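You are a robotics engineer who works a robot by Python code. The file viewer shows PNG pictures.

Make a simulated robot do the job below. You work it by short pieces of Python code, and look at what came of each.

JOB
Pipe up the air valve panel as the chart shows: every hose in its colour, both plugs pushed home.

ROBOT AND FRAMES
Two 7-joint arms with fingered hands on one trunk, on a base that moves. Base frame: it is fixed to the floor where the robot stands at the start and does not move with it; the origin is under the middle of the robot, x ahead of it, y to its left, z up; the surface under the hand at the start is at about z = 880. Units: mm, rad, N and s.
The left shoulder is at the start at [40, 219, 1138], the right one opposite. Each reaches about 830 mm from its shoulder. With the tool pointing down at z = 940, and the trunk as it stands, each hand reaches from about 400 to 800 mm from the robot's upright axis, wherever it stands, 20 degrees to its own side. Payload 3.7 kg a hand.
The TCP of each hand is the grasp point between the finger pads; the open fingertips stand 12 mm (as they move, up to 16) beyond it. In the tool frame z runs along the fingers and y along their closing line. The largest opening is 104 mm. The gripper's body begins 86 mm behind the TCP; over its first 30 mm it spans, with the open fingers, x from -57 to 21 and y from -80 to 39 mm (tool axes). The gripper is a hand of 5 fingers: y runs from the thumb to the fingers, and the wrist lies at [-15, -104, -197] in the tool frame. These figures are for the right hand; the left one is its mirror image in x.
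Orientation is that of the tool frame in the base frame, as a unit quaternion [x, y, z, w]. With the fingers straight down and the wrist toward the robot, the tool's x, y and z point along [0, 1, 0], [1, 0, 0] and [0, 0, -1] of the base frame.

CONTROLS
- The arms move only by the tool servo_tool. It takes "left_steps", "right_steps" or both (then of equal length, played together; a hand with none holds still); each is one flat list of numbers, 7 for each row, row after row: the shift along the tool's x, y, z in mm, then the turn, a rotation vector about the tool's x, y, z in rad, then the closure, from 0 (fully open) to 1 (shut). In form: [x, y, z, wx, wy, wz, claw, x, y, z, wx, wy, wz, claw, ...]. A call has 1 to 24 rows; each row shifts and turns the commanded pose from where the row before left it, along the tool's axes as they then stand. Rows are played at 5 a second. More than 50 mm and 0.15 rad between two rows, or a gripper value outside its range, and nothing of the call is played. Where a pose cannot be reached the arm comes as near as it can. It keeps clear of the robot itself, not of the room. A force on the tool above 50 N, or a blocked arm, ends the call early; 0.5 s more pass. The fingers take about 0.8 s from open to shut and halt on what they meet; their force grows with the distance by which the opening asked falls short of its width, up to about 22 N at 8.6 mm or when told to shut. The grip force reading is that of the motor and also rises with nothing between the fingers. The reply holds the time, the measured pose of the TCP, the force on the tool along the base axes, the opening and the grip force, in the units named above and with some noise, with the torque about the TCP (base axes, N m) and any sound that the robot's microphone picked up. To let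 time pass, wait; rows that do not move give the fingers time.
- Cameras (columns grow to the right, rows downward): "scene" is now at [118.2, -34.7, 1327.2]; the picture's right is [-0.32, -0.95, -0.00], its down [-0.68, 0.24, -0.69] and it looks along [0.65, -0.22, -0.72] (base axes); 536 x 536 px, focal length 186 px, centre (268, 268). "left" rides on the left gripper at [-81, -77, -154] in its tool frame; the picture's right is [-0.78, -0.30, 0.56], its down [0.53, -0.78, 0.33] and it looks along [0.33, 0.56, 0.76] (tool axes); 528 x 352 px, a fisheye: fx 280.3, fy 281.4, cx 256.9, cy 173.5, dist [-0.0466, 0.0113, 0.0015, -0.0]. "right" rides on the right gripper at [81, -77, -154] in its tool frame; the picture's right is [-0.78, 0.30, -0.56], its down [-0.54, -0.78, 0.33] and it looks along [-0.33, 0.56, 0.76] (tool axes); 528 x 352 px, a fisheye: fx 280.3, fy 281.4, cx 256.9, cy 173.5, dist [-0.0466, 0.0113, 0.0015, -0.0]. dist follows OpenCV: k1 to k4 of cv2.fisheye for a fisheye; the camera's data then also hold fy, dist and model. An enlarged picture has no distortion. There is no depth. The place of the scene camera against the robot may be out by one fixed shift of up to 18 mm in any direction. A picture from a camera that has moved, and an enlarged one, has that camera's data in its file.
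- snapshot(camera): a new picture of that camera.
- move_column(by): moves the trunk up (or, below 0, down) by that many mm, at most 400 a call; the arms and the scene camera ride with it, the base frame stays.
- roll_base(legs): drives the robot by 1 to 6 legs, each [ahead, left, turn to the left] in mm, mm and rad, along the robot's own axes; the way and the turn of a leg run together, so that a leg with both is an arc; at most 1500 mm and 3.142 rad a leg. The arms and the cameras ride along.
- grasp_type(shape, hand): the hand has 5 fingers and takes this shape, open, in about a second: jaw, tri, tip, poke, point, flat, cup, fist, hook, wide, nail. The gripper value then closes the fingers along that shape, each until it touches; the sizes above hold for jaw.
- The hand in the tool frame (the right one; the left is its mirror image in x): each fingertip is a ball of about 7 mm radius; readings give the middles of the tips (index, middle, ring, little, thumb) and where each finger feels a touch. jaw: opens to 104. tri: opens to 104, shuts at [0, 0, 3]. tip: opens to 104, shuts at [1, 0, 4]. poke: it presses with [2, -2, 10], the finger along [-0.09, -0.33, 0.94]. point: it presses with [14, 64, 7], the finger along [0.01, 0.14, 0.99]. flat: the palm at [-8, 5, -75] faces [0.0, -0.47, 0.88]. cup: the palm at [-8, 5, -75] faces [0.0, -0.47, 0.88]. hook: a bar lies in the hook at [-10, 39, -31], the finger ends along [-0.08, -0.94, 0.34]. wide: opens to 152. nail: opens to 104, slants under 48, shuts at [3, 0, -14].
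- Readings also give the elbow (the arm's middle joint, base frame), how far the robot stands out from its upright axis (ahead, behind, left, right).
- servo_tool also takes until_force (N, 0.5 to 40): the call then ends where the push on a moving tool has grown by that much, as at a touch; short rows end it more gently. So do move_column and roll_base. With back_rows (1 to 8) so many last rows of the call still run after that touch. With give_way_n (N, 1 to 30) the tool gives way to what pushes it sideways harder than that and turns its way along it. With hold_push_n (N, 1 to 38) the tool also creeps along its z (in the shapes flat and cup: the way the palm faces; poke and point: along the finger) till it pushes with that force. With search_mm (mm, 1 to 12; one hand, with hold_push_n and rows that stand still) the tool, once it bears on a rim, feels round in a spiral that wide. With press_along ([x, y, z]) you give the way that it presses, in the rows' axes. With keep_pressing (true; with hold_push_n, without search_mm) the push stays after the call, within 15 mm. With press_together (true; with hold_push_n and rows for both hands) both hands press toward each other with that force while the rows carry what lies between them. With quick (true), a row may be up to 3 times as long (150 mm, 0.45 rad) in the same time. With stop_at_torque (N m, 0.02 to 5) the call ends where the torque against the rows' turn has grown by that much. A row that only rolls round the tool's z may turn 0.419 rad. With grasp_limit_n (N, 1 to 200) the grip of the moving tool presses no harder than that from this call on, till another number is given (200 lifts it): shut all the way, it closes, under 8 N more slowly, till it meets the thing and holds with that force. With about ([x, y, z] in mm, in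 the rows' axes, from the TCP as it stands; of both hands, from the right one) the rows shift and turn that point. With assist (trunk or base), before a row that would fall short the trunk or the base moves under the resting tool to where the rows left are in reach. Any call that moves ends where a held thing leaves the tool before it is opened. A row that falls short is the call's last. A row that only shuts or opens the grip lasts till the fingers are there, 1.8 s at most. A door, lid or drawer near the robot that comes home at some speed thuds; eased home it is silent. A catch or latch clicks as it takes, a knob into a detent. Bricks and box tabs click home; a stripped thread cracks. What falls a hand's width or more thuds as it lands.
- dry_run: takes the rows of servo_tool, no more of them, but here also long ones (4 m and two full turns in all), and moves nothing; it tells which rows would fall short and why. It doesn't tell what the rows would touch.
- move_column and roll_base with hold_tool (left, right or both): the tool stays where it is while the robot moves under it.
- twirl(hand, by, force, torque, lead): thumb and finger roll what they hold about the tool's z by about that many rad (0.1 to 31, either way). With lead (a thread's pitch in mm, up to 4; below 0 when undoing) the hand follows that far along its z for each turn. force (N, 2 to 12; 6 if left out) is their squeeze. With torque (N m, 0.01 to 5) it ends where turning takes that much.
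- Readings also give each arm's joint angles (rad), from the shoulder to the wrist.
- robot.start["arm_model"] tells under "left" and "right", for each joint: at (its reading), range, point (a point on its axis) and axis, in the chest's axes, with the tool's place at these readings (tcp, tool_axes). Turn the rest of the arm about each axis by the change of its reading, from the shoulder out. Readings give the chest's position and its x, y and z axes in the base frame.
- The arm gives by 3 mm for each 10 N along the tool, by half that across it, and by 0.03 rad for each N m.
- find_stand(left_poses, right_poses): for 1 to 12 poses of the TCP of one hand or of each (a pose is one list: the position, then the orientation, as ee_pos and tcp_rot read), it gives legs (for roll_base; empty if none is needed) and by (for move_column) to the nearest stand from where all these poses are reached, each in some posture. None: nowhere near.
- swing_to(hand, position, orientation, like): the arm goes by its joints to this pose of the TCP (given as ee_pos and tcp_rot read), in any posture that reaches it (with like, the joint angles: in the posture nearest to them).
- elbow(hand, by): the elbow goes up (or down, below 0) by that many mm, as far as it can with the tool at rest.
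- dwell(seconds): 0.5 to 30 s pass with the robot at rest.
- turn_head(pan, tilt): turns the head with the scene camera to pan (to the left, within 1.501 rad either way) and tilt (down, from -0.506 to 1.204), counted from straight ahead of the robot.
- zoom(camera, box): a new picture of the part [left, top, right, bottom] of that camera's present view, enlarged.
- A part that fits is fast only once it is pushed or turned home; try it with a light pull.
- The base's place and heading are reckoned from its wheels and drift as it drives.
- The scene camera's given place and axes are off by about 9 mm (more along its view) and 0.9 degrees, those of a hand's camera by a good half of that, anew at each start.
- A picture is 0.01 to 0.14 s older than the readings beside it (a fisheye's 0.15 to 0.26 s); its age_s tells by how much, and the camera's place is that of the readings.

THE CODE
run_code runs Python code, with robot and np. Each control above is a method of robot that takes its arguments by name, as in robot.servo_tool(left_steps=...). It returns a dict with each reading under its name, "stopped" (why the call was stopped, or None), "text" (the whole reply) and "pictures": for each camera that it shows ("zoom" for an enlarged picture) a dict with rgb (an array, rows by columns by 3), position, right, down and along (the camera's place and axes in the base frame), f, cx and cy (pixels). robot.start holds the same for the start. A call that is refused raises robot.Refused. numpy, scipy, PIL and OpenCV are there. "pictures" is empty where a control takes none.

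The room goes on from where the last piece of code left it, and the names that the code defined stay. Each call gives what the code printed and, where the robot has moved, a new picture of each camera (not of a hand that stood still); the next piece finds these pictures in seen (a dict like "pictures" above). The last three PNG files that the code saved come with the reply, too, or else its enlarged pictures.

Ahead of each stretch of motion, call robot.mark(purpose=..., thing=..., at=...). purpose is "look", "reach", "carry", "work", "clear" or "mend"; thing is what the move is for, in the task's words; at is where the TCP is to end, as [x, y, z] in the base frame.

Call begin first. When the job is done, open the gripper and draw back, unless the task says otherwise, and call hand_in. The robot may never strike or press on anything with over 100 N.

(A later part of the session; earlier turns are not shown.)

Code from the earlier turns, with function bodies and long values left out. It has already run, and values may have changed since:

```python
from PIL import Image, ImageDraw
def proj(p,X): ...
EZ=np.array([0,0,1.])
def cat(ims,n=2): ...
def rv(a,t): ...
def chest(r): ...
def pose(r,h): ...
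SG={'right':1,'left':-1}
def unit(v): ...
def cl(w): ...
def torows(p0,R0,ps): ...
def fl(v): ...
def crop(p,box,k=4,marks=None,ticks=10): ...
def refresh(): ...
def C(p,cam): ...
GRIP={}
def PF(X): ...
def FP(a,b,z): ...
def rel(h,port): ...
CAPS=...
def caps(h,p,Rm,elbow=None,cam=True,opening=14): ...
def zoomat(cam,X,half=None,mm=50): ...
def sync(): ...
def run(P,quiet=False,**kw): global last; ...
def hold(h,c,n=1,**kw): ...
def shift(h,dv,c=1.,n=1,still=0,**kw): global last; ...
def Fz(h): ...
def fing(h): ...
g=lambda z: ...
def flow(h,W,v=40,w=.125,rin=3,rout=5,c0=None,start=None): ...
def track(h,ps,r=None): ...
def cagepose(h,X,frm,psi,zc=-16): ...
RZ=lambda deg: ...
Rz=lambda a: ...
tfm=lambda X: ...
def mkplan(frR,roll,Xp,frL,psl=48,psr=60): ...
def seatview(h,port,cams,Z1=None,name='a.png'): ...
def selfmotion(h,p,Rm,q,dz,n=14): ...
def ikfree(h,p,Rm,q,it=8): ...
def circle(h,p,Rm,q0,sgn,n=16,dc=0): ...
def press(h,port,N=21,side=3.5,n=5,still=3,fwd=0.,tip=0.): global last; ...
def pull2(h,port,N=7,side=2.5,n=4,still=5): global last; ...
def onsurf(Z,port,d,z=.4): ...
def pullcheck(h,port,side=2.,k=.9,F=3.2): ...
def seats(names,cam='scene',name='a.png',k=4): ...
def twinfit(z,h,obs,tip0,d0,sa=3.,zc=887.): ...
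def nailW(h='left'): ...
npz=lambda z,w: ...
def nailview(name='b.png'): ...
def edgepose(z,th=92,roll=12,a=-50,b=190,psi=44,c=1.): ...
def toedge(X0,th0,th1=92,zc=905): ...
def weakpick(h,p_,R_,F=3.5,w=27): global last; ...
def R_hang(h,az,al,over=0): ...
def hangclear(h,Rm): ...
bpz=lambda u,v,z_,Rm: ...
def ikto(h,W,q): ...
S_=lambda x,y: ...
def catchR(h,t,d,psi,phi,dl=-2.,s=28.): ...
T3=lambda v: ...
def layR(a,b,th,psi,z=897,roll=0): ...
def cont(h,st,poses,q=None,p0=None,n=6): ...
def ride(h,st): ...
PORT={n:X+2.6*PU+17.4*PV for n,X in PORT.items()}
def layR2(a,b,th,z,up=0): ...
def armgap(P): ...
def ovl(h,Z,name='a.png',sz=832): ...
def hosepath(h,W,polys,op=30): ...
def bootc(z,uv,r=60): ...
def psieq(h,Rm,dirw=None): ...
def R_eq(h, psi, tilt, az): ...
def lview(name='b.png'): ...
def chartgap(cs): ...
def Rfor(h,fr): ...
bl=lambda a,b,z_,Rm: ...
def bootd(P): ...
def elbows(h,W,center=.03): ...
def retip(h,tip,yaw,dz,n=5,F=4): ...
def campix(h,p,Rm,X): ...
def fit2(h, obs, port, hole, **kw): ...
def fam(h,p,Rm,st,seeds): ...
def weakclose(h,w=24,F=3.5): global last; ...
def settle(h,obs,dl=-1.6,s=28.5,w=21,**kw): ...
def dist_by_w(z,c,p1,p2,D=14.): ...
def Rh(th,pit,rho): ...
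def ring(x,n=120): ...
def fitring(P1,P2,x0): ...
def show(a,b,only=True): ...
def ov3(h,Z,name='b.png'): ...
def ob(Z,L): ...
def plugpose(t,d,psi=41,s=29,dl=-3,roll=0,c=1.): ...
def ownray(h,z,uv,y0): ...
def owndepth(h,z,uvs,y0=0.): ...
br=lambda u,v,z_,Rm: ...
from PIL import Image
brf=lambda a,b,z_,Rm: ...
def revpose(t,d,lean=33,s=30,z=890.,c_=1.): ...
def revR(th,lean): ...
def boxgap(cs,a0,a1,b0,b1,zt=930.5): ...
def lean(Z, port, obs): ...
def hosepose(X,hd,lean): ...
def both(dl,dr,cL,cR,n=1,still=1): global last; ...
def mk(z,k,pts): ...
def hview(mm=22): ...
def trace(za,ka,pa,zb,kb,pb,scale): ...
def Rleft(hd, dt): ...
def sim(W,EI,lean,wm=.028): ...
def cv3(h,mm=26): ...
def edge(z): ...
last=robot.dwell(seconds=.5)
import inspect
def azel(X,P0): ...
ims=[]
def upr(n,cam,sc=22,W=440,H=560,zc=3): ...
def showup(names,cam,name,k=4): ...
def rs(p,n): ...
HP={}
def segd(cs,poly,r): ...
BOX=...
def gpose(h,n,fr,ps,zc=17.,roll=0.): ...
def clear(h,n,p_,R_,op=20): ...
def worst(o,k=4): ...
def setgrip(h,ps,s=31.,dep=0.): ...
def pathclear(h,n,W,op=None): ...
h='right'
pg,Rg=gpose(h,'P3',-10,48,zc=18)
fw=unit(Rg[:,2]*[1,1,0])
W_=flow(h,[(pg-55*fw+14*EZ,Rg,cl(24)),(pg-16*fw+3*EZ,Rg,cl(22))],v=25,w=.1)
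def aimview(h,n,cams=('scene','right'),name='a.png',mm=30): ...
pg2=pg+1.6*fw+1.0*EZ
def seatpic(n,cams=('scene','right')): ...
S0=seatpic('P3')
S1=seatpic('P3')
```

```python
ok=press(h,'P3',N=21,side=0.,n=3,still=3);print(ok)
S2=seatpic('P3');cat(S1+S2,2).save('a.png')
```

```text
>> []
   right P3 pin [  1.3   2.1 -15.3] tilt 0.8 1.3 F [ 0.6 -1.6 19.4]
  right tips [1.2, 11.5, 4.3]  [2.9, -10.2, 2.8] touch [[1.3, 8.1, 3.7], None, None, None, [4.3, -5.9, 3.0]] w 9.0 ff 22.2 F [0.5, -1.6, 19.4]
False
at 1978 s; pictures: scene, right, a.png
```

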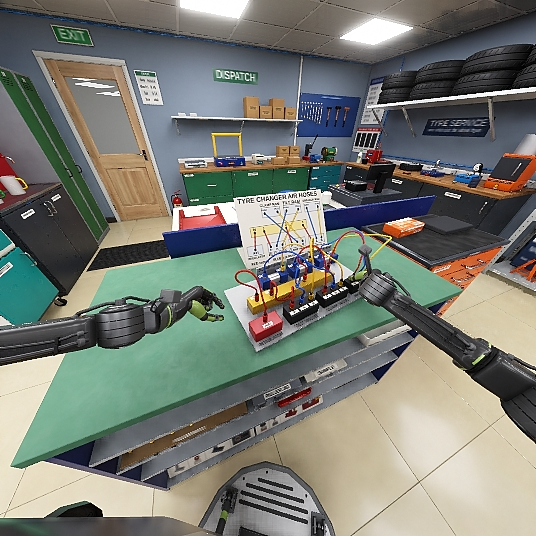

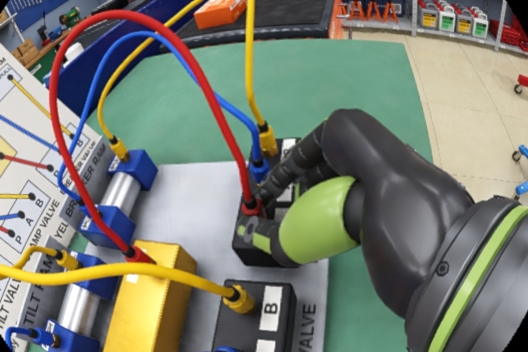

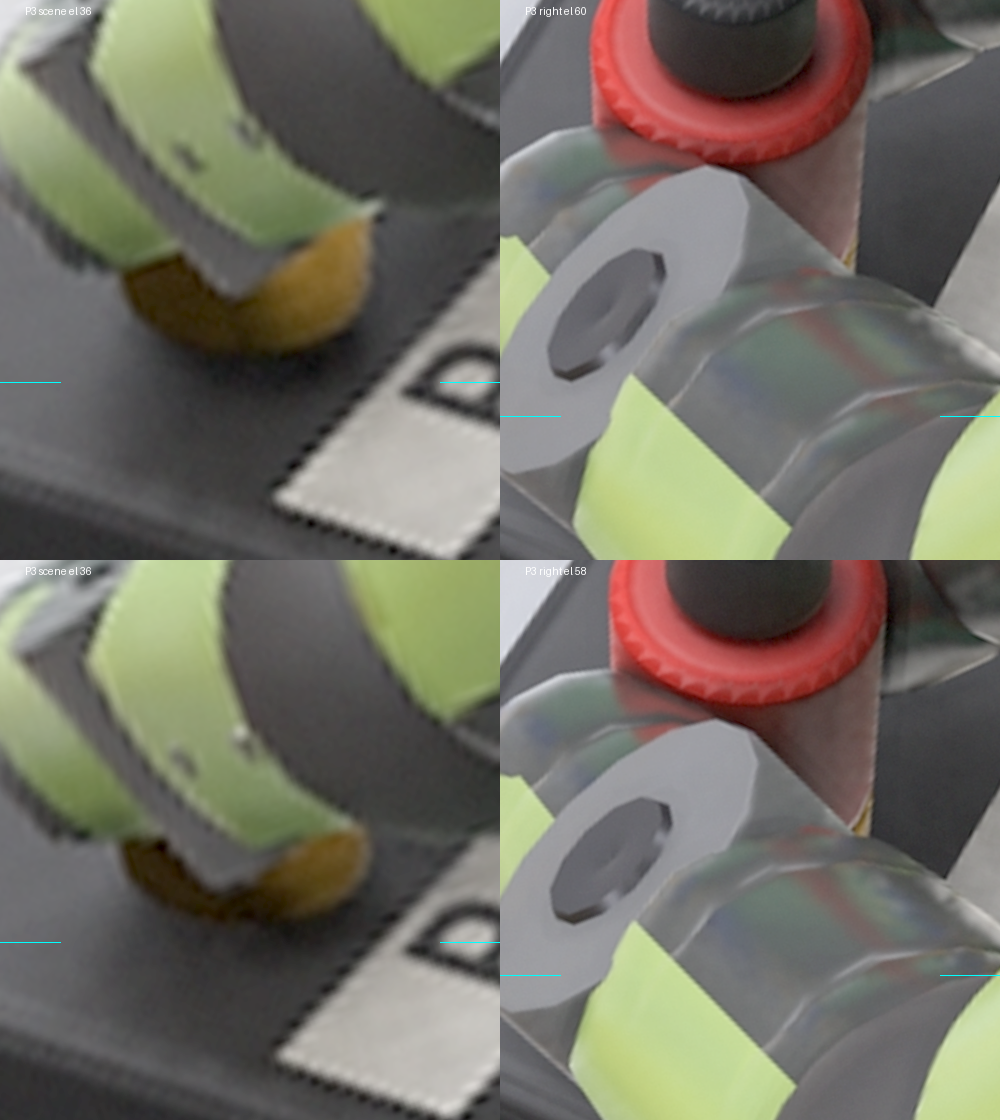

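```python
robot.mark(purpose='clear',thing='red plug in P3',at=fl(pg-40*fw+12*EZ))
shift(h,Fz(h)*.55*EZ,n=3,still=1);print(Fz(h))
hold(h,cl(20),2);fing(h)
S3=seatpic('P3');cat([S0[0],S2[0],S3[0],S0[1],S2[1],S3[1]],3).save('a.png')
```

```text
12.1
  right tips [-0.3, 16.8, 3.7]  [-0.3, -17.6, 3.2] touch None w 21.5 ff 0.0 F [-1.3, 0.1, 0.8]
at 1981 s; pictures: scene, right, a.png
```

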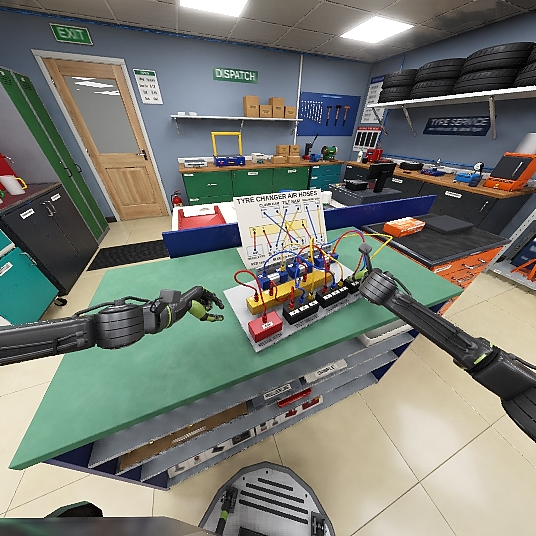

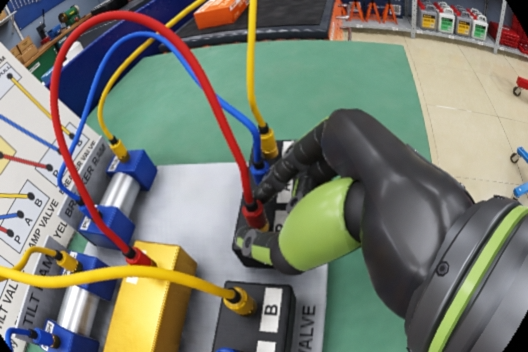

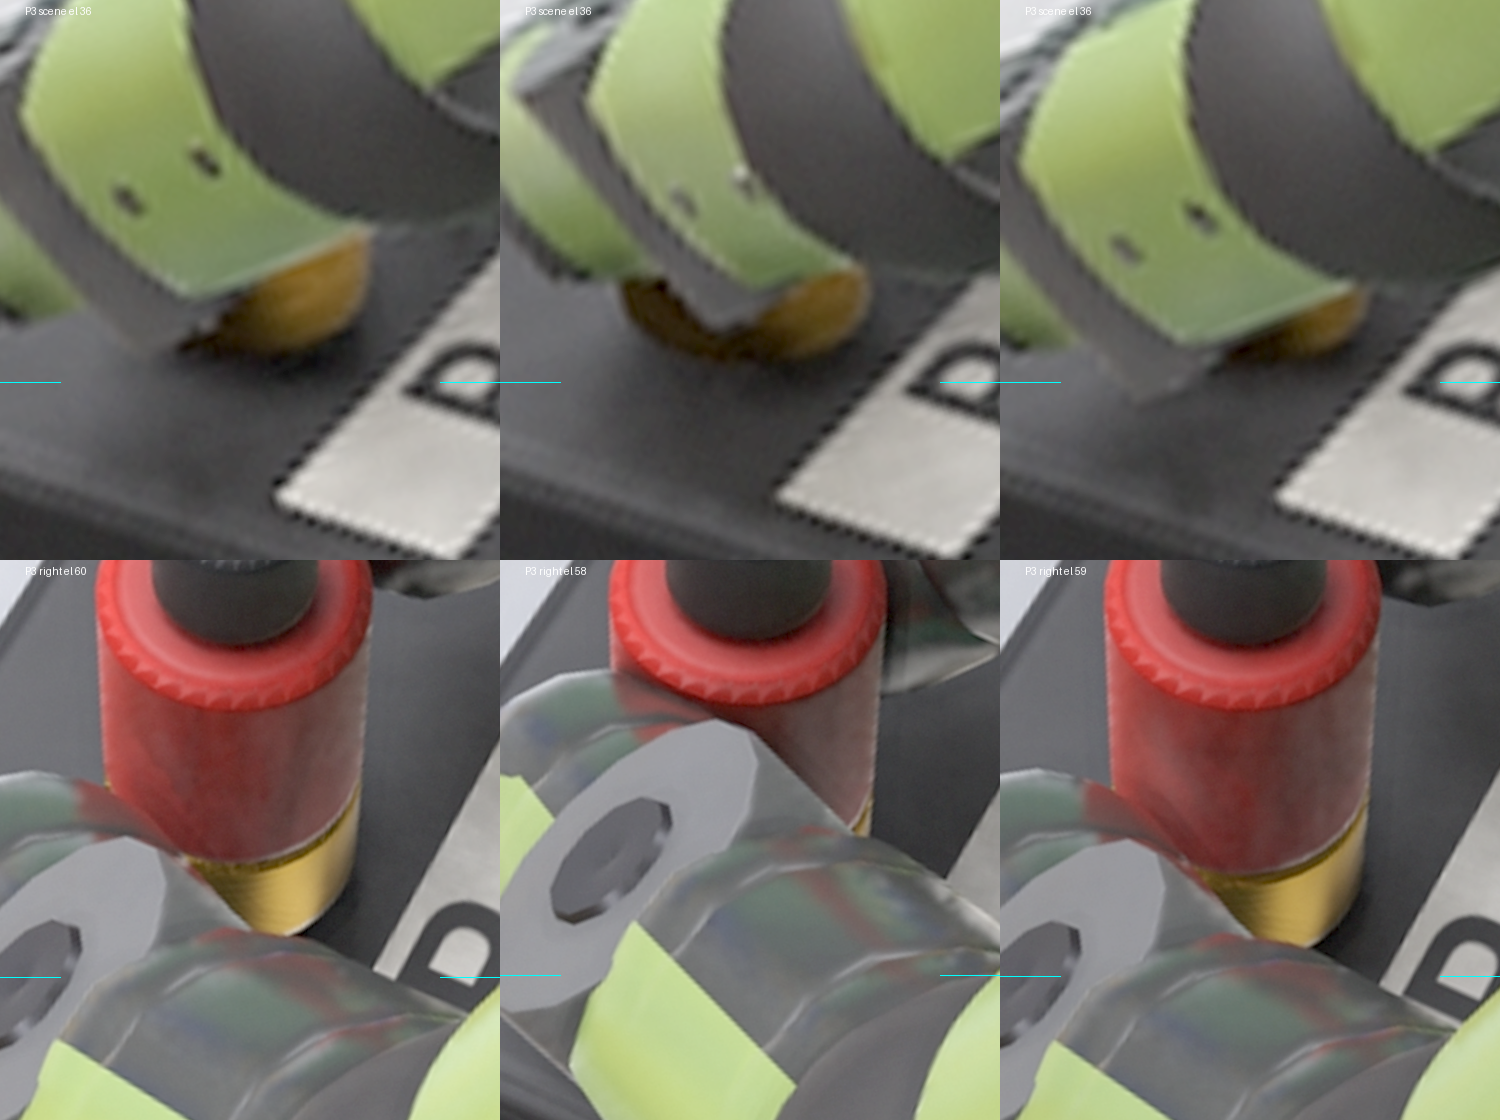

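```python
from scipy.ndimage import map_coordinates
HP['R1']=np.array([FP(*x) for x in[(70,82,963),(72,80,985),(80,62,985),(85,50,945),(95,45,915),(115,35,935),(112,15,975),(96,2,985),(93,0,963)]])
HP['R0']=np.array([FP(*x) for x in[(0,0,963),(0,3,1000),(-10,25,1060),(-35,60,1090),(-50,85,1070),(-30,90,1020),(10,84,990),(15,82,963)]])
def mksdf(op):
    gx,gy,gz=np.arange(-110,150,3.),np.arange(-190,90,3.),np.arange(-270,50,3.);G=np.stack(np.meshgrid(gx,gy,gz,indexing='ij'),-1);D=np.full(G.shape[:3],60.)
    for a,b,r in caps('right',np.zeros(3),np.eye(3),opening=op):
        ab=b-a;t=np.clip((G-a)@ab/max(ab@ab,1e-6),0,1);D=np.minimum(D,np.linalg.norm(G-a-t[...,None]*ab,axis=-1)-r)
    return D
SDF=mksdf(20)
def sdf(h,Pt):
    q=(Pt*np.array([SG[h],1,1])-np.array([-110,-190,-270.]))/3
    return map_coordinates(SDF,q.reshape(-1,3).T,order=1,cval=60).reshape(Pt.shape[:-1])
def cloud(n):
    P_=[];r_=[];al=[];lb=[]
    for k,v in HP.items():
        L=np.linalg.norm(np.diff(v,axis=0),axis=1).sum();m=int(L/6);p=rs(v,m);s=np.linspace(0,L,m);s=np.minimum(s,L-s);P_.append(p);r_+= [3]*m;al+=list(2+s*.2);lb+=[k]*m
    for k in PORT:
        if k!=n: P_.append(np.array([PORT[k]+z*EZ for z in(4,11,18,25)]));r_+=[7]*4;al+=[.7]*4;lb+=[k]*4
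    for k,(a0,a1,b0,b1,zt) in BOX.items():
        p=np.array([FP(a,b,zt) for a in np.arange(a0,a1+1,9) for b in np.linspace(b0,b1,max(2,int((b1-b0)/10)))]);p=p[np.linalg.norm(p-PORT[n],axis=1)<170];P_.append(p);r_+=[1]*len(p);al+=[.7]*len(p);lb+=[k]*len(p)
    return np.vstack(P_),np.array(r_),np.array(al),np.array(lb)
def search(n,hands=('right','left'),frs=range(-130,135,10),top=8):
    P_,r_,al,lb=cloud(n);res=[];S=np.r_[0,6,12,20:220:12]
    for hh in hands:
        for fr in frs:
            for ps in(25,35,45,55,65,75):
                for roll in(-15,0,15):
                    p_,R_=gpose(hh,n,fr,ps,zc=19,roll=roll);Pt=(P_-p_)@R_
                    if (((r_-sdf(hh,Pt))/al).max())>1.3: continue
                    fwv=unit(R_[:,2]*[1,1,0]);best=None
                    for el in(5,20,35,50,70):
                        for az in(-25,-12,0,12,25):
                            u=rv(EZ,np.radians(az))@(-fwv*np.cos(np.radians(el))+EZ*np.sin(np.radians(el)))
                            pen=r_-sdf(hh,Pt[None]-(S[:,None]*(u@R_))[:,None]);sc_=(pen/al).max()
                            if best is None or sc_<best[0]:
                                pm=pen.max(0);best=(sc_,hh,fr,ps,roll,el,az,' '.join('%s %d'%(k,pm[lb==k].max()) for k in set(lb) if pm[lb==k].max()>-2))
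                    res.append(best)
    res.sort(key=lambda r:r[0]);print(n)
    for hh in hands:
        for r in [r for r in res if r[1]==hh][:top]: print('  %.2f'%r[0],*r[1:])
    return res
import time;t0=time.time()
RS={n:search(n,top=7) for n in('M3','M2','PULL3')};print(time.time()-t0)
```

```text
M3
  -0.06 right 110 35 0 50 -25 U3 -1
  0.07 right 0 55 0 50 -25 B2 -1 U2 -1 Y2 0 P3 0
  0.12 right 10 35 -15 50 -25 U2 0 Y2 1 R3 0
  0.14 right 130 25 0 50 -25 U3 1 R3 3
  0.17 right 130 25 15 50 0 U3 1 R3 3
  0.18 right 90 45 15 50 -25 Y3 3 U3 6
  0.19 right 100 75 0 20 0 Y3 6
  -0.46 left 80 75 15 5 25 
  -0.29 left 100 35 -15 50 25 
  -0.22 left 80 75 0 5 0 
  -0.15 left 110 35 -15 50 -12 R3 0
  -0.09 left 120 25 15 50 -25 R3 -1
  -0.05 left 110 25 15 50 -25 R3 0
  0.00 left 90 35 -15 50 25 R3 0
M2
  0.38 right -50 35 -15 50 12 U2 7 Y1 0 R0 0 U1 9
  0.43 right 100 25 -15 50 -12 U2 5 Y2 11 R2 0
  0.44 right -40 25 -15 35 -12 U2 17 Y1 2 R0 1 U1 8 R2 5
  0.47 right -70 45 -15 35 -25 U2 6 R1 0 U1 9 R2 0
  0.48 right -60 35 0 50 -25 U2 11 Y1 0 U1 10
  0.48 right 80 35 15 70 -25 Y1 5 Y2 12 R3 1
  0.49 right -70 45 0 50 -25 U2 5 U1 9
  0.23 left -90 45 -15 35 12 U2 5 R0 3 U1 4
  0.29 left -80 45 -15 35 -12 U2 0 U1 7
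  0.32 left -90 35 15 35 0 U2 0 Y1 3 U1 6 R2 -1
  0.35 left -80 45 0 35 -25 R0 5 U1 9
  0.36 left -70 45 -15 35 -25 R1 1 U1 9 R2 0
  0.37 left -90 45 0 35 -12 U2 -1 R0 8 U1 9
  0.38 left -100 35 15 35 12 U2 2 U1 7 R2 0
PULL3
  -1.45 right 90 75 15 5 -25 
  -1.45 right 120 55 -15 20 -12 NAME -1
  -1.45 right 130 45 -15 5 -12 NAME -1
  -1.25 right 80 75 15 5 -25 
  -1.17 right 120 45 -15 5 -12 
  -1.12 right 110 55 -15 5 -25 
  -1.09 right 130 35 -15 35 12 
  -1.45 left 70 75 -15 5 -25 
  -1.45 left 70 75 0 5 -25 
  -1.45 left 70 75 15 5 -25 
  -1.45 left 80 75 -15 5 -25 
  -1.45 left 80 75 0 5 -25 
  -1.45 left 80 75 15 5 -25 
  -1.45 left 90 65 -15 5 -12 NAME -1
56.787348985672
at 1981 s; pictures: none, as the robot has not moved
```

```python
def refine(n,hh,x0,lo,hi,S=np.r_[0,5,10,15,20:200:10]):
    P_,r_,al,lb=cloud(n)
    def mk(x):
        p_,R_=gpose(hh,n,x[0],x[1],zc=19,roll=x[2]);fwv=unit(R_[:,2]*[1,1,0])
        u=rv(EZ,np.radians(x[4]))@(-fwv*np.cos(np.radians(x[3]))+EZ*np.sin(np.radians(x[3])));return p_,R_,u
    def pen(x):
        p_,R_,u=mk(x);return r_-sdf(hh,((P_-p_)@R_)[None]-(S[:,None]*(u@R_))[:,None])
    from scipy.optimize import differential_evolution as de
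    so=de(lambda x:((pen(x)+4)/(al+3)).max()+.0004*x[2]**2,list(zip(lo,hi)),x0=x0,maxiter=25,popsize=8,seed=1,polish=False)
    pm=pen(so.x).max(0);print(n,hh,so.x.round(0),' '.join('%s %d'%(k,pm[lb==k].max()) for k in set(lb) if pm[lb==k].max()>-9));return mk(so.x)+(so.x,)
def wayclear(hh,n,W):
    P_,r_,al,lb=cloud(n);o=[]
    for p_,R_,_ in W:
        pn=r_-sdf(hh,(P_-p_)@R_);i=pn.argmax();o.append('%s%+d'%(lb[i],round(pn[i])))
    print('  pen',' '.join(o))
p3,R3_,u3,x3=refine('M3','right',[0,55,0,50,-25],[-20,35,-20,20,-30],[20,68,15,70,10])
pr,Rr=pose(last,'right')
W3=flow('right',[(pr-16*fw+6*EZ,Rr,cl(20)),(pr-42*fw+30*EZ,Rr,cl(20)),(p3+135*u3,R3_,cl(20)),(p3+75*u3,R3_,cl(20)),(p3+20*u3,R3_,cl(20))],v=22,w=.08)
wayclear('right','P3',W3[:3]);wayclear('right','M3',W3);track('right',W3);print(PF(p3+135*u3))
```

```text
M3 right [  4.  35. -10.  41. -11.] MAN -7 U2 -2 Y1 -7 Y2 -1 R3 -3 R2 -6
  pen A3-7 R3-10 R3-19
  pen P3+2 P3-3 P3-15 P3-32 R3-33 R3-40 Y2-50 U2-43 U2-37 Y2-22 Y2-4 Y2-4 U2-4 U2-3 Y2-3 Y2-2 Y2-2
  track right end [ 1.14  0.36 -1.14  1.35  0.22 -1.26  1.9 ] min margin 0.46 maxerr 0.0 elbow over table z 9999
[ 283.4  -16.6 1040.3]
at 1981 s; pictures: none, as the robot has not moved
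```

```python
robot.mark(purpose='reach',thing='red plug in manifold port 3 (stands proud)',at=fl(p3))
run({'right':W3});fing('right')
Z=aimview('right','M3',cams=('scene','right'))
showup(['B2','P3','A3','B3'],'scene','b.png')
```

```text
right err [ -2.7  -1.8 -10.3] rot 0.019
  right tips [-0.3, 16.8, 3.7]  [-0.3, -17.6, 3.2] touch None w 21.5 ff 0.0 F [0.1, -2.2, 2.0]
scene boot [290.  235.5] base [268.3 319.6]
right boot [274.4 175.8] base [267.9 351.1]
at 1985 s; pictures: scene, right, a.png, b.png
```

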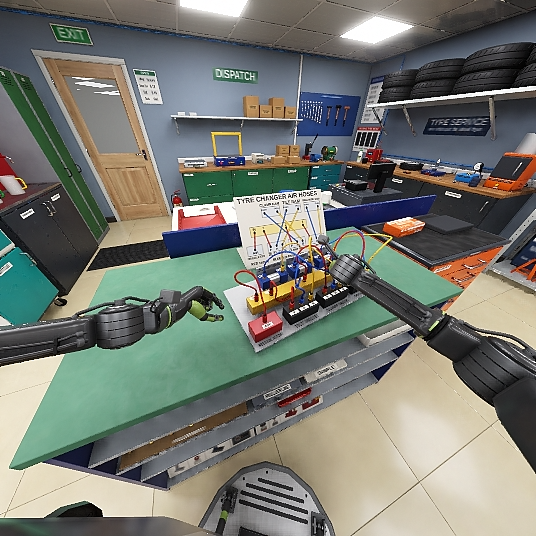

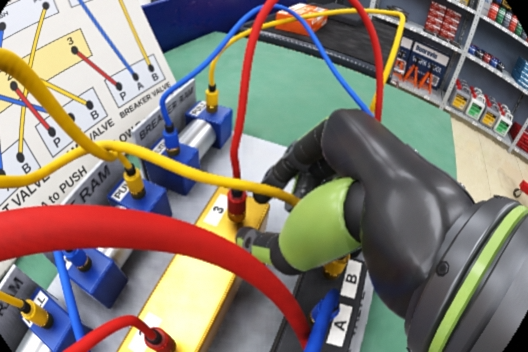

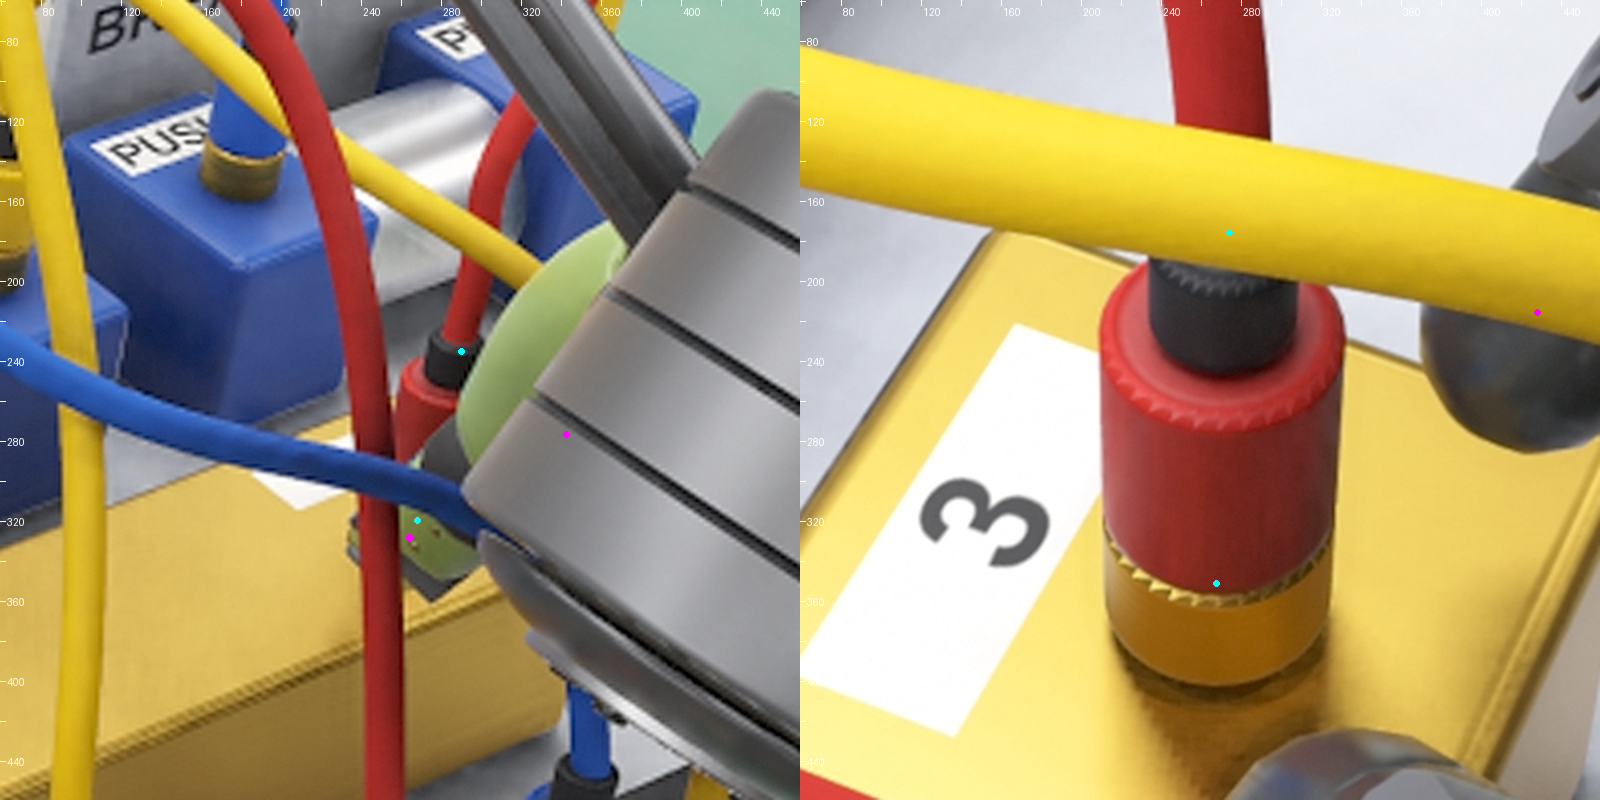

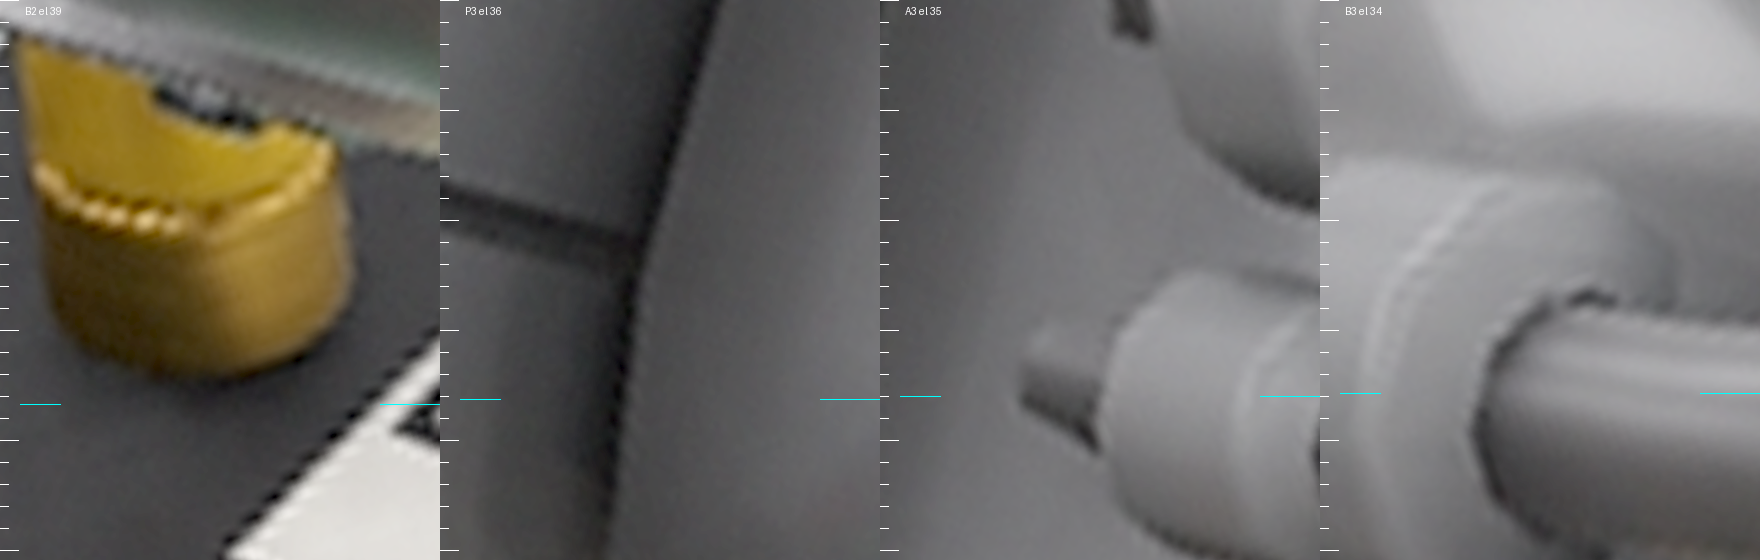

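```python
refresh();pr,Rr=pose(last,'right');print(PF(pr),PF(p3),last['right_ft_force'],last.get('right_ft_torque'),last['right_touch'])
wayclear('right','M3',[(pr,Rr,0),(pr+5*EZ,Rr,0),(pr+10*EZ,Rr,0),(p3+10*u3,R3_,0),(p3,R3_,0)])
ims=[]
for k in('scene','left','right'):
    z=zoomat(k,PORT['B2']+40*EZ,mm=60);ims.append(Image.fromarray(g(z)['rgb']).resize((660,660),Image.LANCZOS))
cat(ims,3).save('a.png')
```

```text
Traceback (most recent call last):
  File "code920", line 1, in <module>
    refresh();pr,Rr=pose(last,'right');print(PF(pr),PF(p3),last['right_ft_force'],last.get('right_ft_torque'),last['right_touch'])
                                                                                                              ~~~~^^^^^^^^^^^^^^^
KeyError: 'right_touch'
at 1985 s; pictures: none, as the robot has not moved
```

```python
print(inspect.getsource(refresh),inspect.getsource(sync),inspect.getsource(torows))
pr,Rr=pose(last,'right');print(PF(pr),PF(p3),last['right_ft_force'],last.get('right_ft_torque'))
wayclear('right','M3',[(pr,Rr,0),(pr+5*EZ,Rr,0),(pr+10*EZ,Rr,0),(p3+10*u3,R3_,0),(p3,R3_,0)])
ims=[]
for k in('scene','left','right'):
    z=zoomat(k,PORT['B2']+40*EZ,mm=60);ims.append(Image.fromarray(g(z)['rgb']).resize((660,660),Image.LANCZOS))
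cat(ims,3).save('a.png')
```

```text
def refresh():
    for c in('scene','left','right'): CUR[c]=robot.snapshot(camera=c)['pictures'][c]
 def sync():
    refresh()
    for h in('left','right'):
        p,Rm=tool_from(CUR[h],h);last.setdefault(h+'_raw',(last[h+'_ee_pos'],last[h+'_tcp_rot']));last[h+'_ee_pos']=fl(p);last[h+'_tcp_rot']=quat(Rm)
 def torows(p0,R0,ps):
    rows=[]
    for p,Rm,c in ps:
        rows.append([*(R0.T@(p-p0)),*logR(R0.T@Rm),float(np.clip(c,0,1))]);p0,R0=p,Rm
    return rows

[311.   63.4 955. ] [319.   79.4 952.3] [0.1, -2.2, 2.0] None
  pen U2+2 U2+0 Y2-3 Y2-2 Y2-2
at 1985 s; pictures: a.png
```

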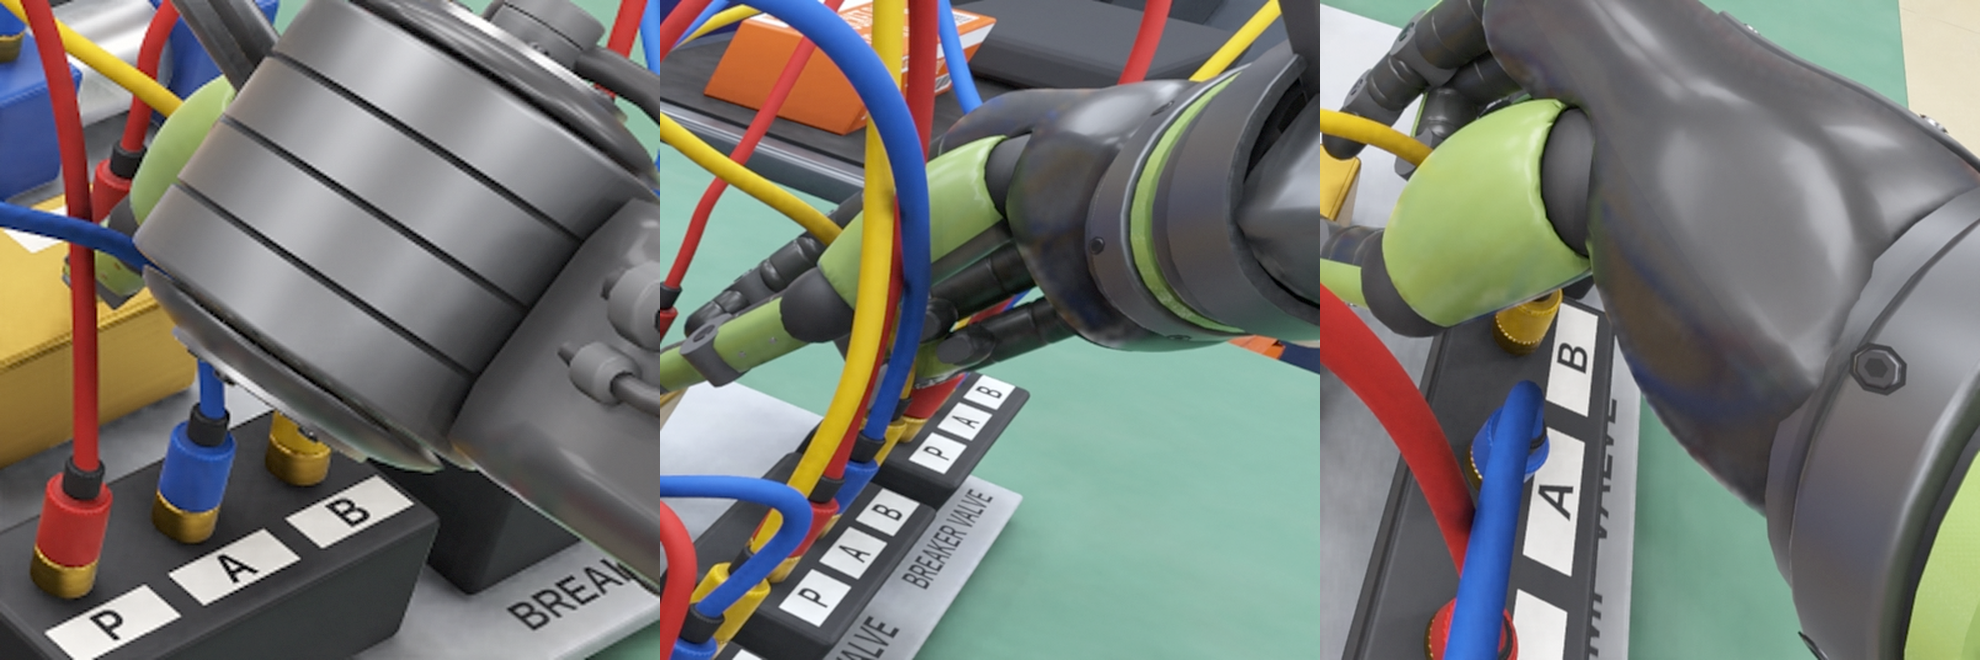

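```python
print([k for k in last if 'right' in k]);print(last['text'][:1500])
c,Cm=chest(last)
print('B2 boot in tool',Rr.T@(PORT['B2']+33*EZ-pr),[ (Rr.T@(x-pr)).round().tolist() for x in HP['Y2'][1:5]])
print(np.array(last['right_fingertips']).round())
```

```text
['right_ee_pos', 'right_tcp_rot', 'right_ft_force', 'right_torque', 'right_grip_width', 'right_finger_force', 'right_shape', 'right_fingertips', 'right_joint angles', 'right_elbow', "right joints allow a turn about the tool's z of", 'right_raw']
t: 1985.3
left_ee_pos: [740.0, -376.7, 969.7]
left_tcp_rot: [0.237, 0.904, -0.027, 0.356]
left_ft_force: [-0.3, 0.1, 1.0]
left_torque: [0.0, 0.01, -0.01]
left_grip_width: 20.9
left_finger_force: 0.0
left_shape: tip
left_fingertips: [[-0.3, 16.7, 3.2], [9.6, -4.1, -47.3], [24.9, -6.0, -56.1], [37.7, -7.8, -62.2], [-0.2, -18.5, 3.8]]
left_joint angles: [1.248, 1.478, -1.609, 2.395, 0.363, -0.627, 2.025]
left_elbow: [275.6, -401.3, 1165.7]
right_ee_pos: [1157.5, -398.6, 954.9]
right_tcp_rot: [0.651, 0.695, 0.262, -0.156]
right_ft_force: [0.1, -2.2, 2.0]
right_torque: [-0.01, 0.07, 0.07]
right_grip_width: 21.5
right_finger_force: 0.0
right_shape: tip
right_fingertips: [[-0.3, 16.8, 3.7], [-9.1, -4.0, -47.3], [-25.3, -6.1, -56.0], [-36.7, -8.1, -60.6], [-0.3, -17.6, 3.2]]
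right_joint angles: [1.164, 0.367, -1.208, 1.347, 0.253, -1.25, 1.941]
right_elbow: [1047.6, -818.7, 1069.1]
right joints allow a turn about the tool's z of: [1.396, -2.443]
trunk travel left (down, up): [-417.0, 54.0]
robot x, y, heading: [601.2, -832.9, 0.8]
stands out: [725.0, 332.0, 600.0, 391.0]
chest position: [598.3, -830.0, 1180.2]
chest axes: [[0.6933, 0.7206, -0.0014], [-0.7206, 0.6933, -0.0009], [0.0004, 0.0016, 1.0]]
head pan, tilt: [0.202, 0.648]
stops so far: 1
B2 boot in tool [-45.2 -13.8 -44.2] [[-27.0, -10.0, -55.0], [-7.0, -9.0, -66.0], [16.0, -12.0, -70.0], [38.0, -20.0, -69.0]]
[[ -0.  17.   4.]
 [ -9.  -4. -47.]
 [-25.  -6. -56.]
 [-37.  -8. -61.]
 [ -0. -18.   3.]]
at 1985 s; pictures: none, as the robot has not moved
```

```python
robot.mark(purpose='mend',thing='get off the yellow hose at B2',at=fl(p3+70*u3))
run({'right':flow('right',[(p3+70*u3,R3_,cl(20))],v=15,rin=2,rout=3)});fing('right')
showup(['A2','B2'],'right','b.png')
ims=[]
for k in('scene','left','right'):
    z=zoomat(k,PORT['B2']+40*EZ,mm=60);ims.append(Image.fromarray(g(z)['rgb']).resize((660,660),Image.LANCZOS))
cat(ims,3).save('a.png')
```

```text
right err [ 1.6  3.3 -0. ] rot 0.006
  right tips [-0.3, 16.8, 3.7]  [-0.3, -17.6, 3.2] touch None w 21.5 ff 0.0 F [-0.2, 0.1, -0.4]
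at 1987 s; pictures: scene, right, b.png, a.png
```

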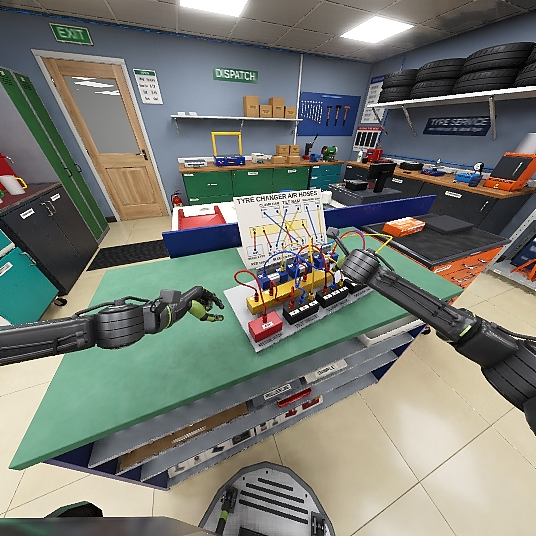

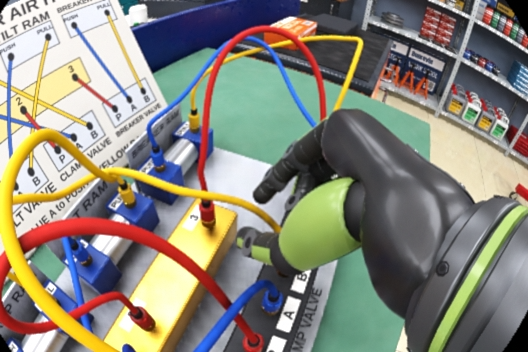

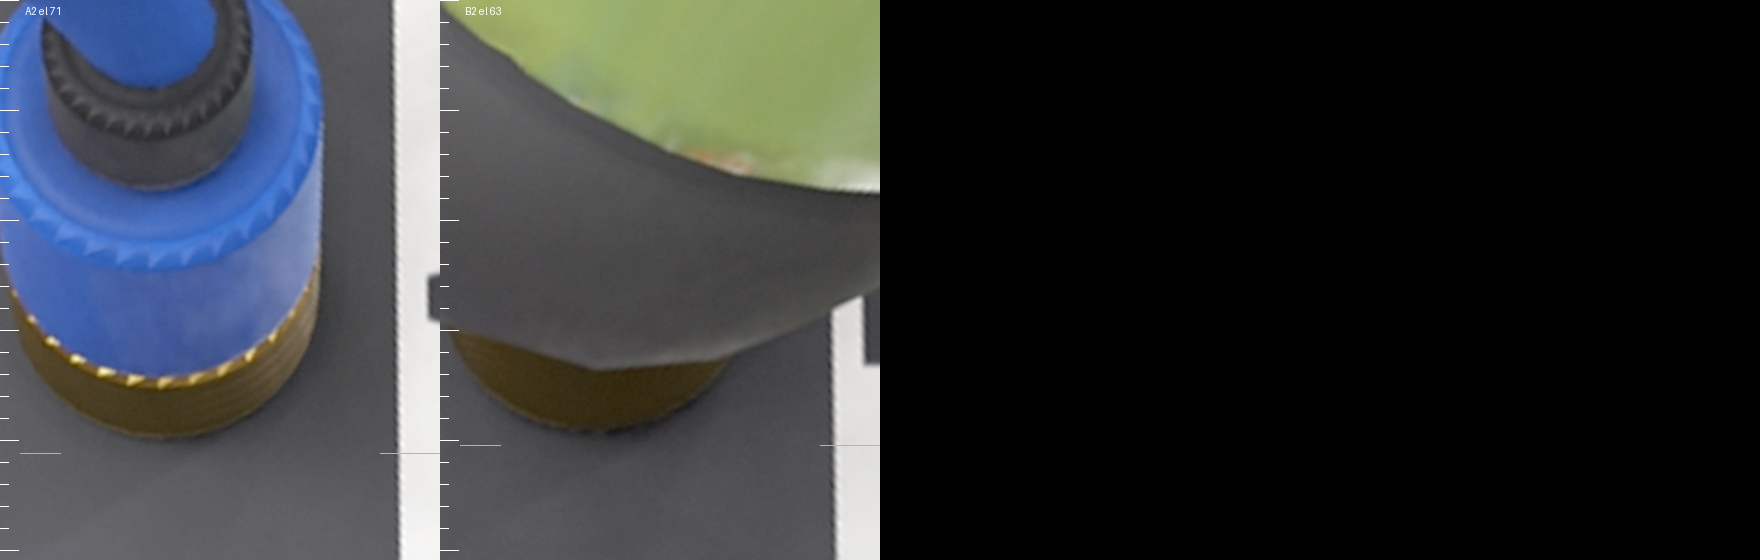

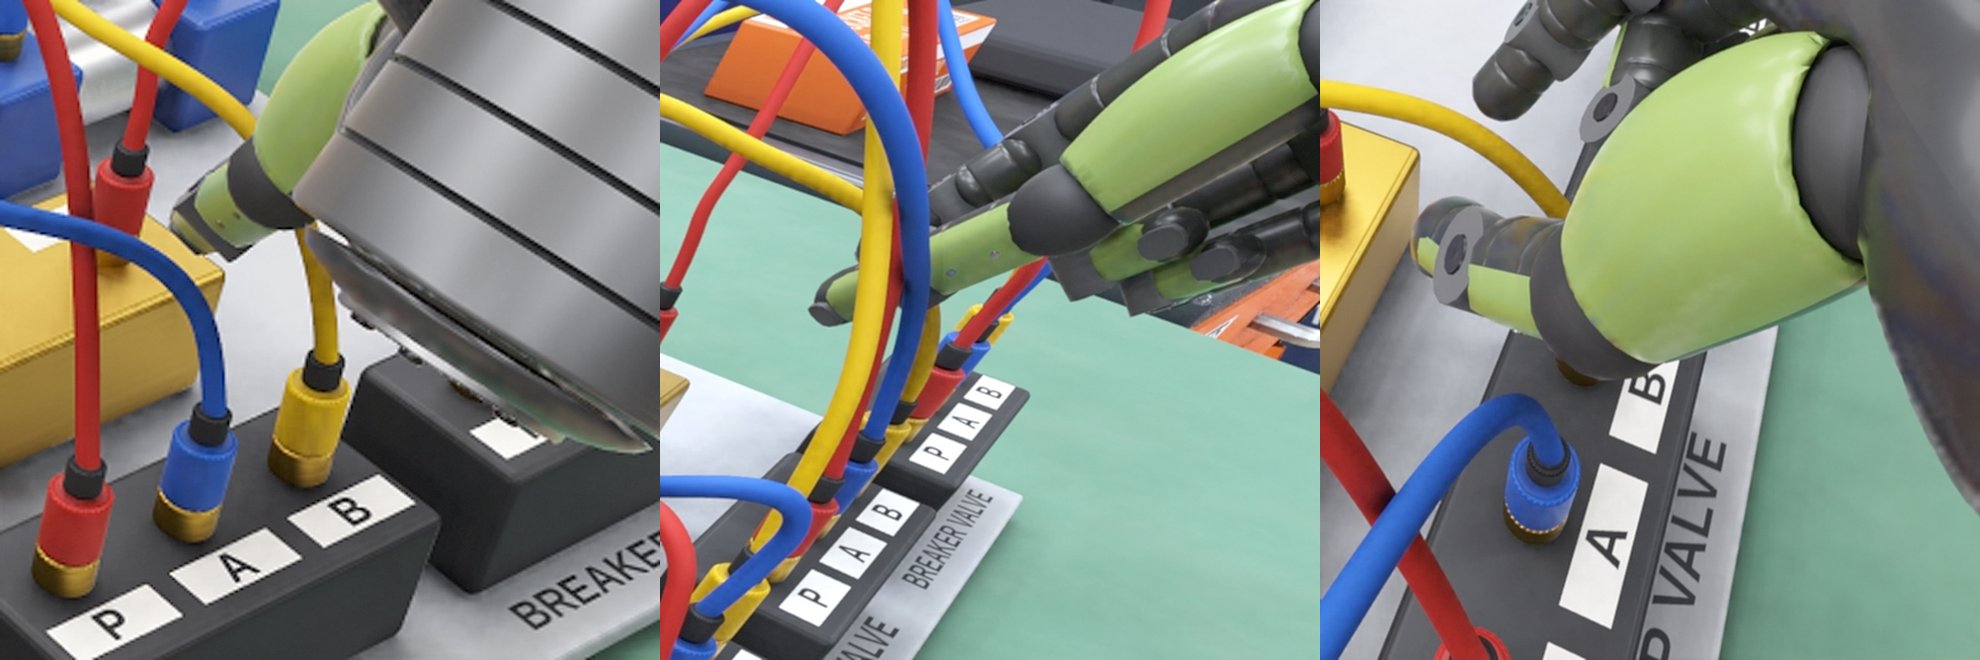

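```python
CAPS=CAPS[:6]+[((-10,28,-45),(-10,12,-38),9.5),((-27,28,-48),(-26,10,-44),9.5),((-45,25,-58),(-40,8,-53),9.5),((-10,12,-38),(-9,-4,-47),9),((-26,10,-44),(-25,-6,-56),9),((-40,8,-53),(-37,-8,-61),9)]+CAPS[9:]
SDF=mksdf(20)
wayclear('right','M3',[(pr,Rr,0),(*pose(last,'right'),0)])
RS['M3']=search('M3',hands=('right',),frs=range(-60,135,8),top=14)
RS['M2']=search('M2',top=7)
```

```text
pen Y2+8 Y2-3
M3
  -0.03 right 108 35 0 50 -25 Y3 0 R3 -1
  0.12 right 132 25 0 50 0 U3 0 R3 2
  0.15 right 132 25 15 35 12 U3 0 R3 3
  0.19 right 100 75 0 20 0 Y3 6
  0.20 right 20 25 -15 35 -12 Y1 -1 Y2 2 R3 0 R2 0
  0.20 right 92 45 15 50 -25 Y3 2 U3 7
  0.22 right 124 25 0 50 -25 U3 0 R3 5
  0.22 right 108 75 0 20 -12 Y3 8 RAM 0
  0.22 right 4 25 15 70 -12 Y2 3 R3 1
  0.23 right 100 35 15 50 -25 U3 6 R3 4
  0.25 right 116 35 0 50 -25 U3 4
  0.27 right 100 45 15 70 -25 U3 4 R3 8
  0.28 right 100 35 0 35 -25 Y3 6 U3 7 R3 7
  0.28 right 84 45 15 50 -25 Y3 5 U3 5 R3 3
M2
  0.43 right 100 25 -15 50 -12 U2 5 Y2 11 R2 0
  0.44 right -40 25 -15 35 -12 U2 17 Y1 2 R0 1 U1 8 R2 5
  0.48 right -70 45 -15 35 -25 U2 6 R1 0 U1 9 R2 0
  0.48 right 80 35 15 70 -25 Y1 5 Y2 12 R3 1
  0.49 right -60 35 -15 50 25 U2 7 U1 9
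  0.50 right -70 45 0 50 -25 U2 5 U1 10
  0.52 right -50 35 -15 35 -25 U2 1 R0 2 U1 10 R2 0
  0.27 left -90 45 -15 35 12 U2 5 R0 3 U1 6
  0.32 left -90 35 15 35 0 U2 0 Y1 3 U1 7 R2 -1
  0.32 left -80 45 -15 35 -12 U2 0 U1 8
  0.36 left -90 45 0 35 -12 U2 -1 R0 8 U1 9
  0.37 left -80 45 0 35 -25 R0 5 U1 9
  0.37 left -70 45 -15 35 -25 R1 1 U1 9 R2 0
  0.39 left -80 35 -15 20 0 U2 14 R0 9 U1 9
at 1987 s; pictures: none, as the robot has not moved
```

```python
pr,Rr=pose(last,'right')
cands=[]
for x0,lo,hi in(([20,25,-15,35,-12],[5,18,-22,25,-30],[30,32,5,70,10]),([4,25,15,70,-12],[-10,18,0,35,-30],[15,32,20,80,10])):
    p3,R3_,u3,x3=refine('M3','right',x0,lo,hi,S=np.r_[0,5,10,15,20:80:8]);cands.append((p3,R3_,u3,x3))
    W3=flow('right',[(p3+55*u3,R3_,cl(20)),(p3+18*u3,R3_,cl(20)),(p3,R3_,cl(20))],v=10,w=.05);wayclear('right','M3',W3);track('right',W3)
```

```text
M3 right [ 10.  31. -11.  44. -12.] MAN -7 U2 -6 Y1 -6 Y2 1 R3 -2 R2 -5
  pen Y2-3 Y2-3 Y2-2 Y2-1 Y2-2 Y2+0 Y2+1 Y2+1 Y2+1 Y2+1 Y2+1 Y2+2
  track right end [ 1.17  0.33 -1.18  1.24  0.28 -1.15  1.79] min margin 0.64 maxerr 0.0 elbow over table z 9999
M3 right [  8.  18.  13.  72. -30.] MAN -6 Y2 1 R3 0
  pen Y2-2 Y2+0 Y2+4 Y2+8 Y2+8 Y2+6 Y2+2 Y2-2 Y2-5 R3-8 R3-6 R3-4 R3-2 R3-2 Y2+0 Y2+1 Y2+1 Y2+1 Y2+1 Y2+1
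  track right end [ 1.39  0.1  -1.12  0.64  0.81 -1.28  1.37] min margin 0.51 maxerr 0.0 elbow over table z 9999
at 1987 s; pictures: none, as the robot has not moved
```

```python
p3,R3_,u3,x3=cands[0];h='right';setgrip(h,x3[1])
robot.mark(purpose='reach',thing='red plug in manifold port 3 (stands proud)',at=fl(p3))
W3=flow('right',[(p3+50*u3,R3_,cl(20)),(p3+10*u3,R3_,cl(20))],v=14,w=.05,rin=2,rout=4)
run({'right':W3});fing('right')
Z=aimview('right','M3',cams=('scene','right'))
z=zoomat('scene',PORT['B2']+40*EZ,mm=60);Image.fromarray(g(z)['rgb']).save('b.png')
```

```text
right err [-0.9 -2.1 -0.2] rot 0.004
  right tips [-0.3, 16.8, 3.7]  [-0.3, -17.6, 3.2] touch None w 21.5 ff 0.0 F [-0.2, 0.3, 0.2]
scene boot [279.5 236.7] base [257.6 320.8]
right boot [286.9 180.7] base [258.1 349.8]
at 1989 s; pictures: scene, right, a.png, b.png
```

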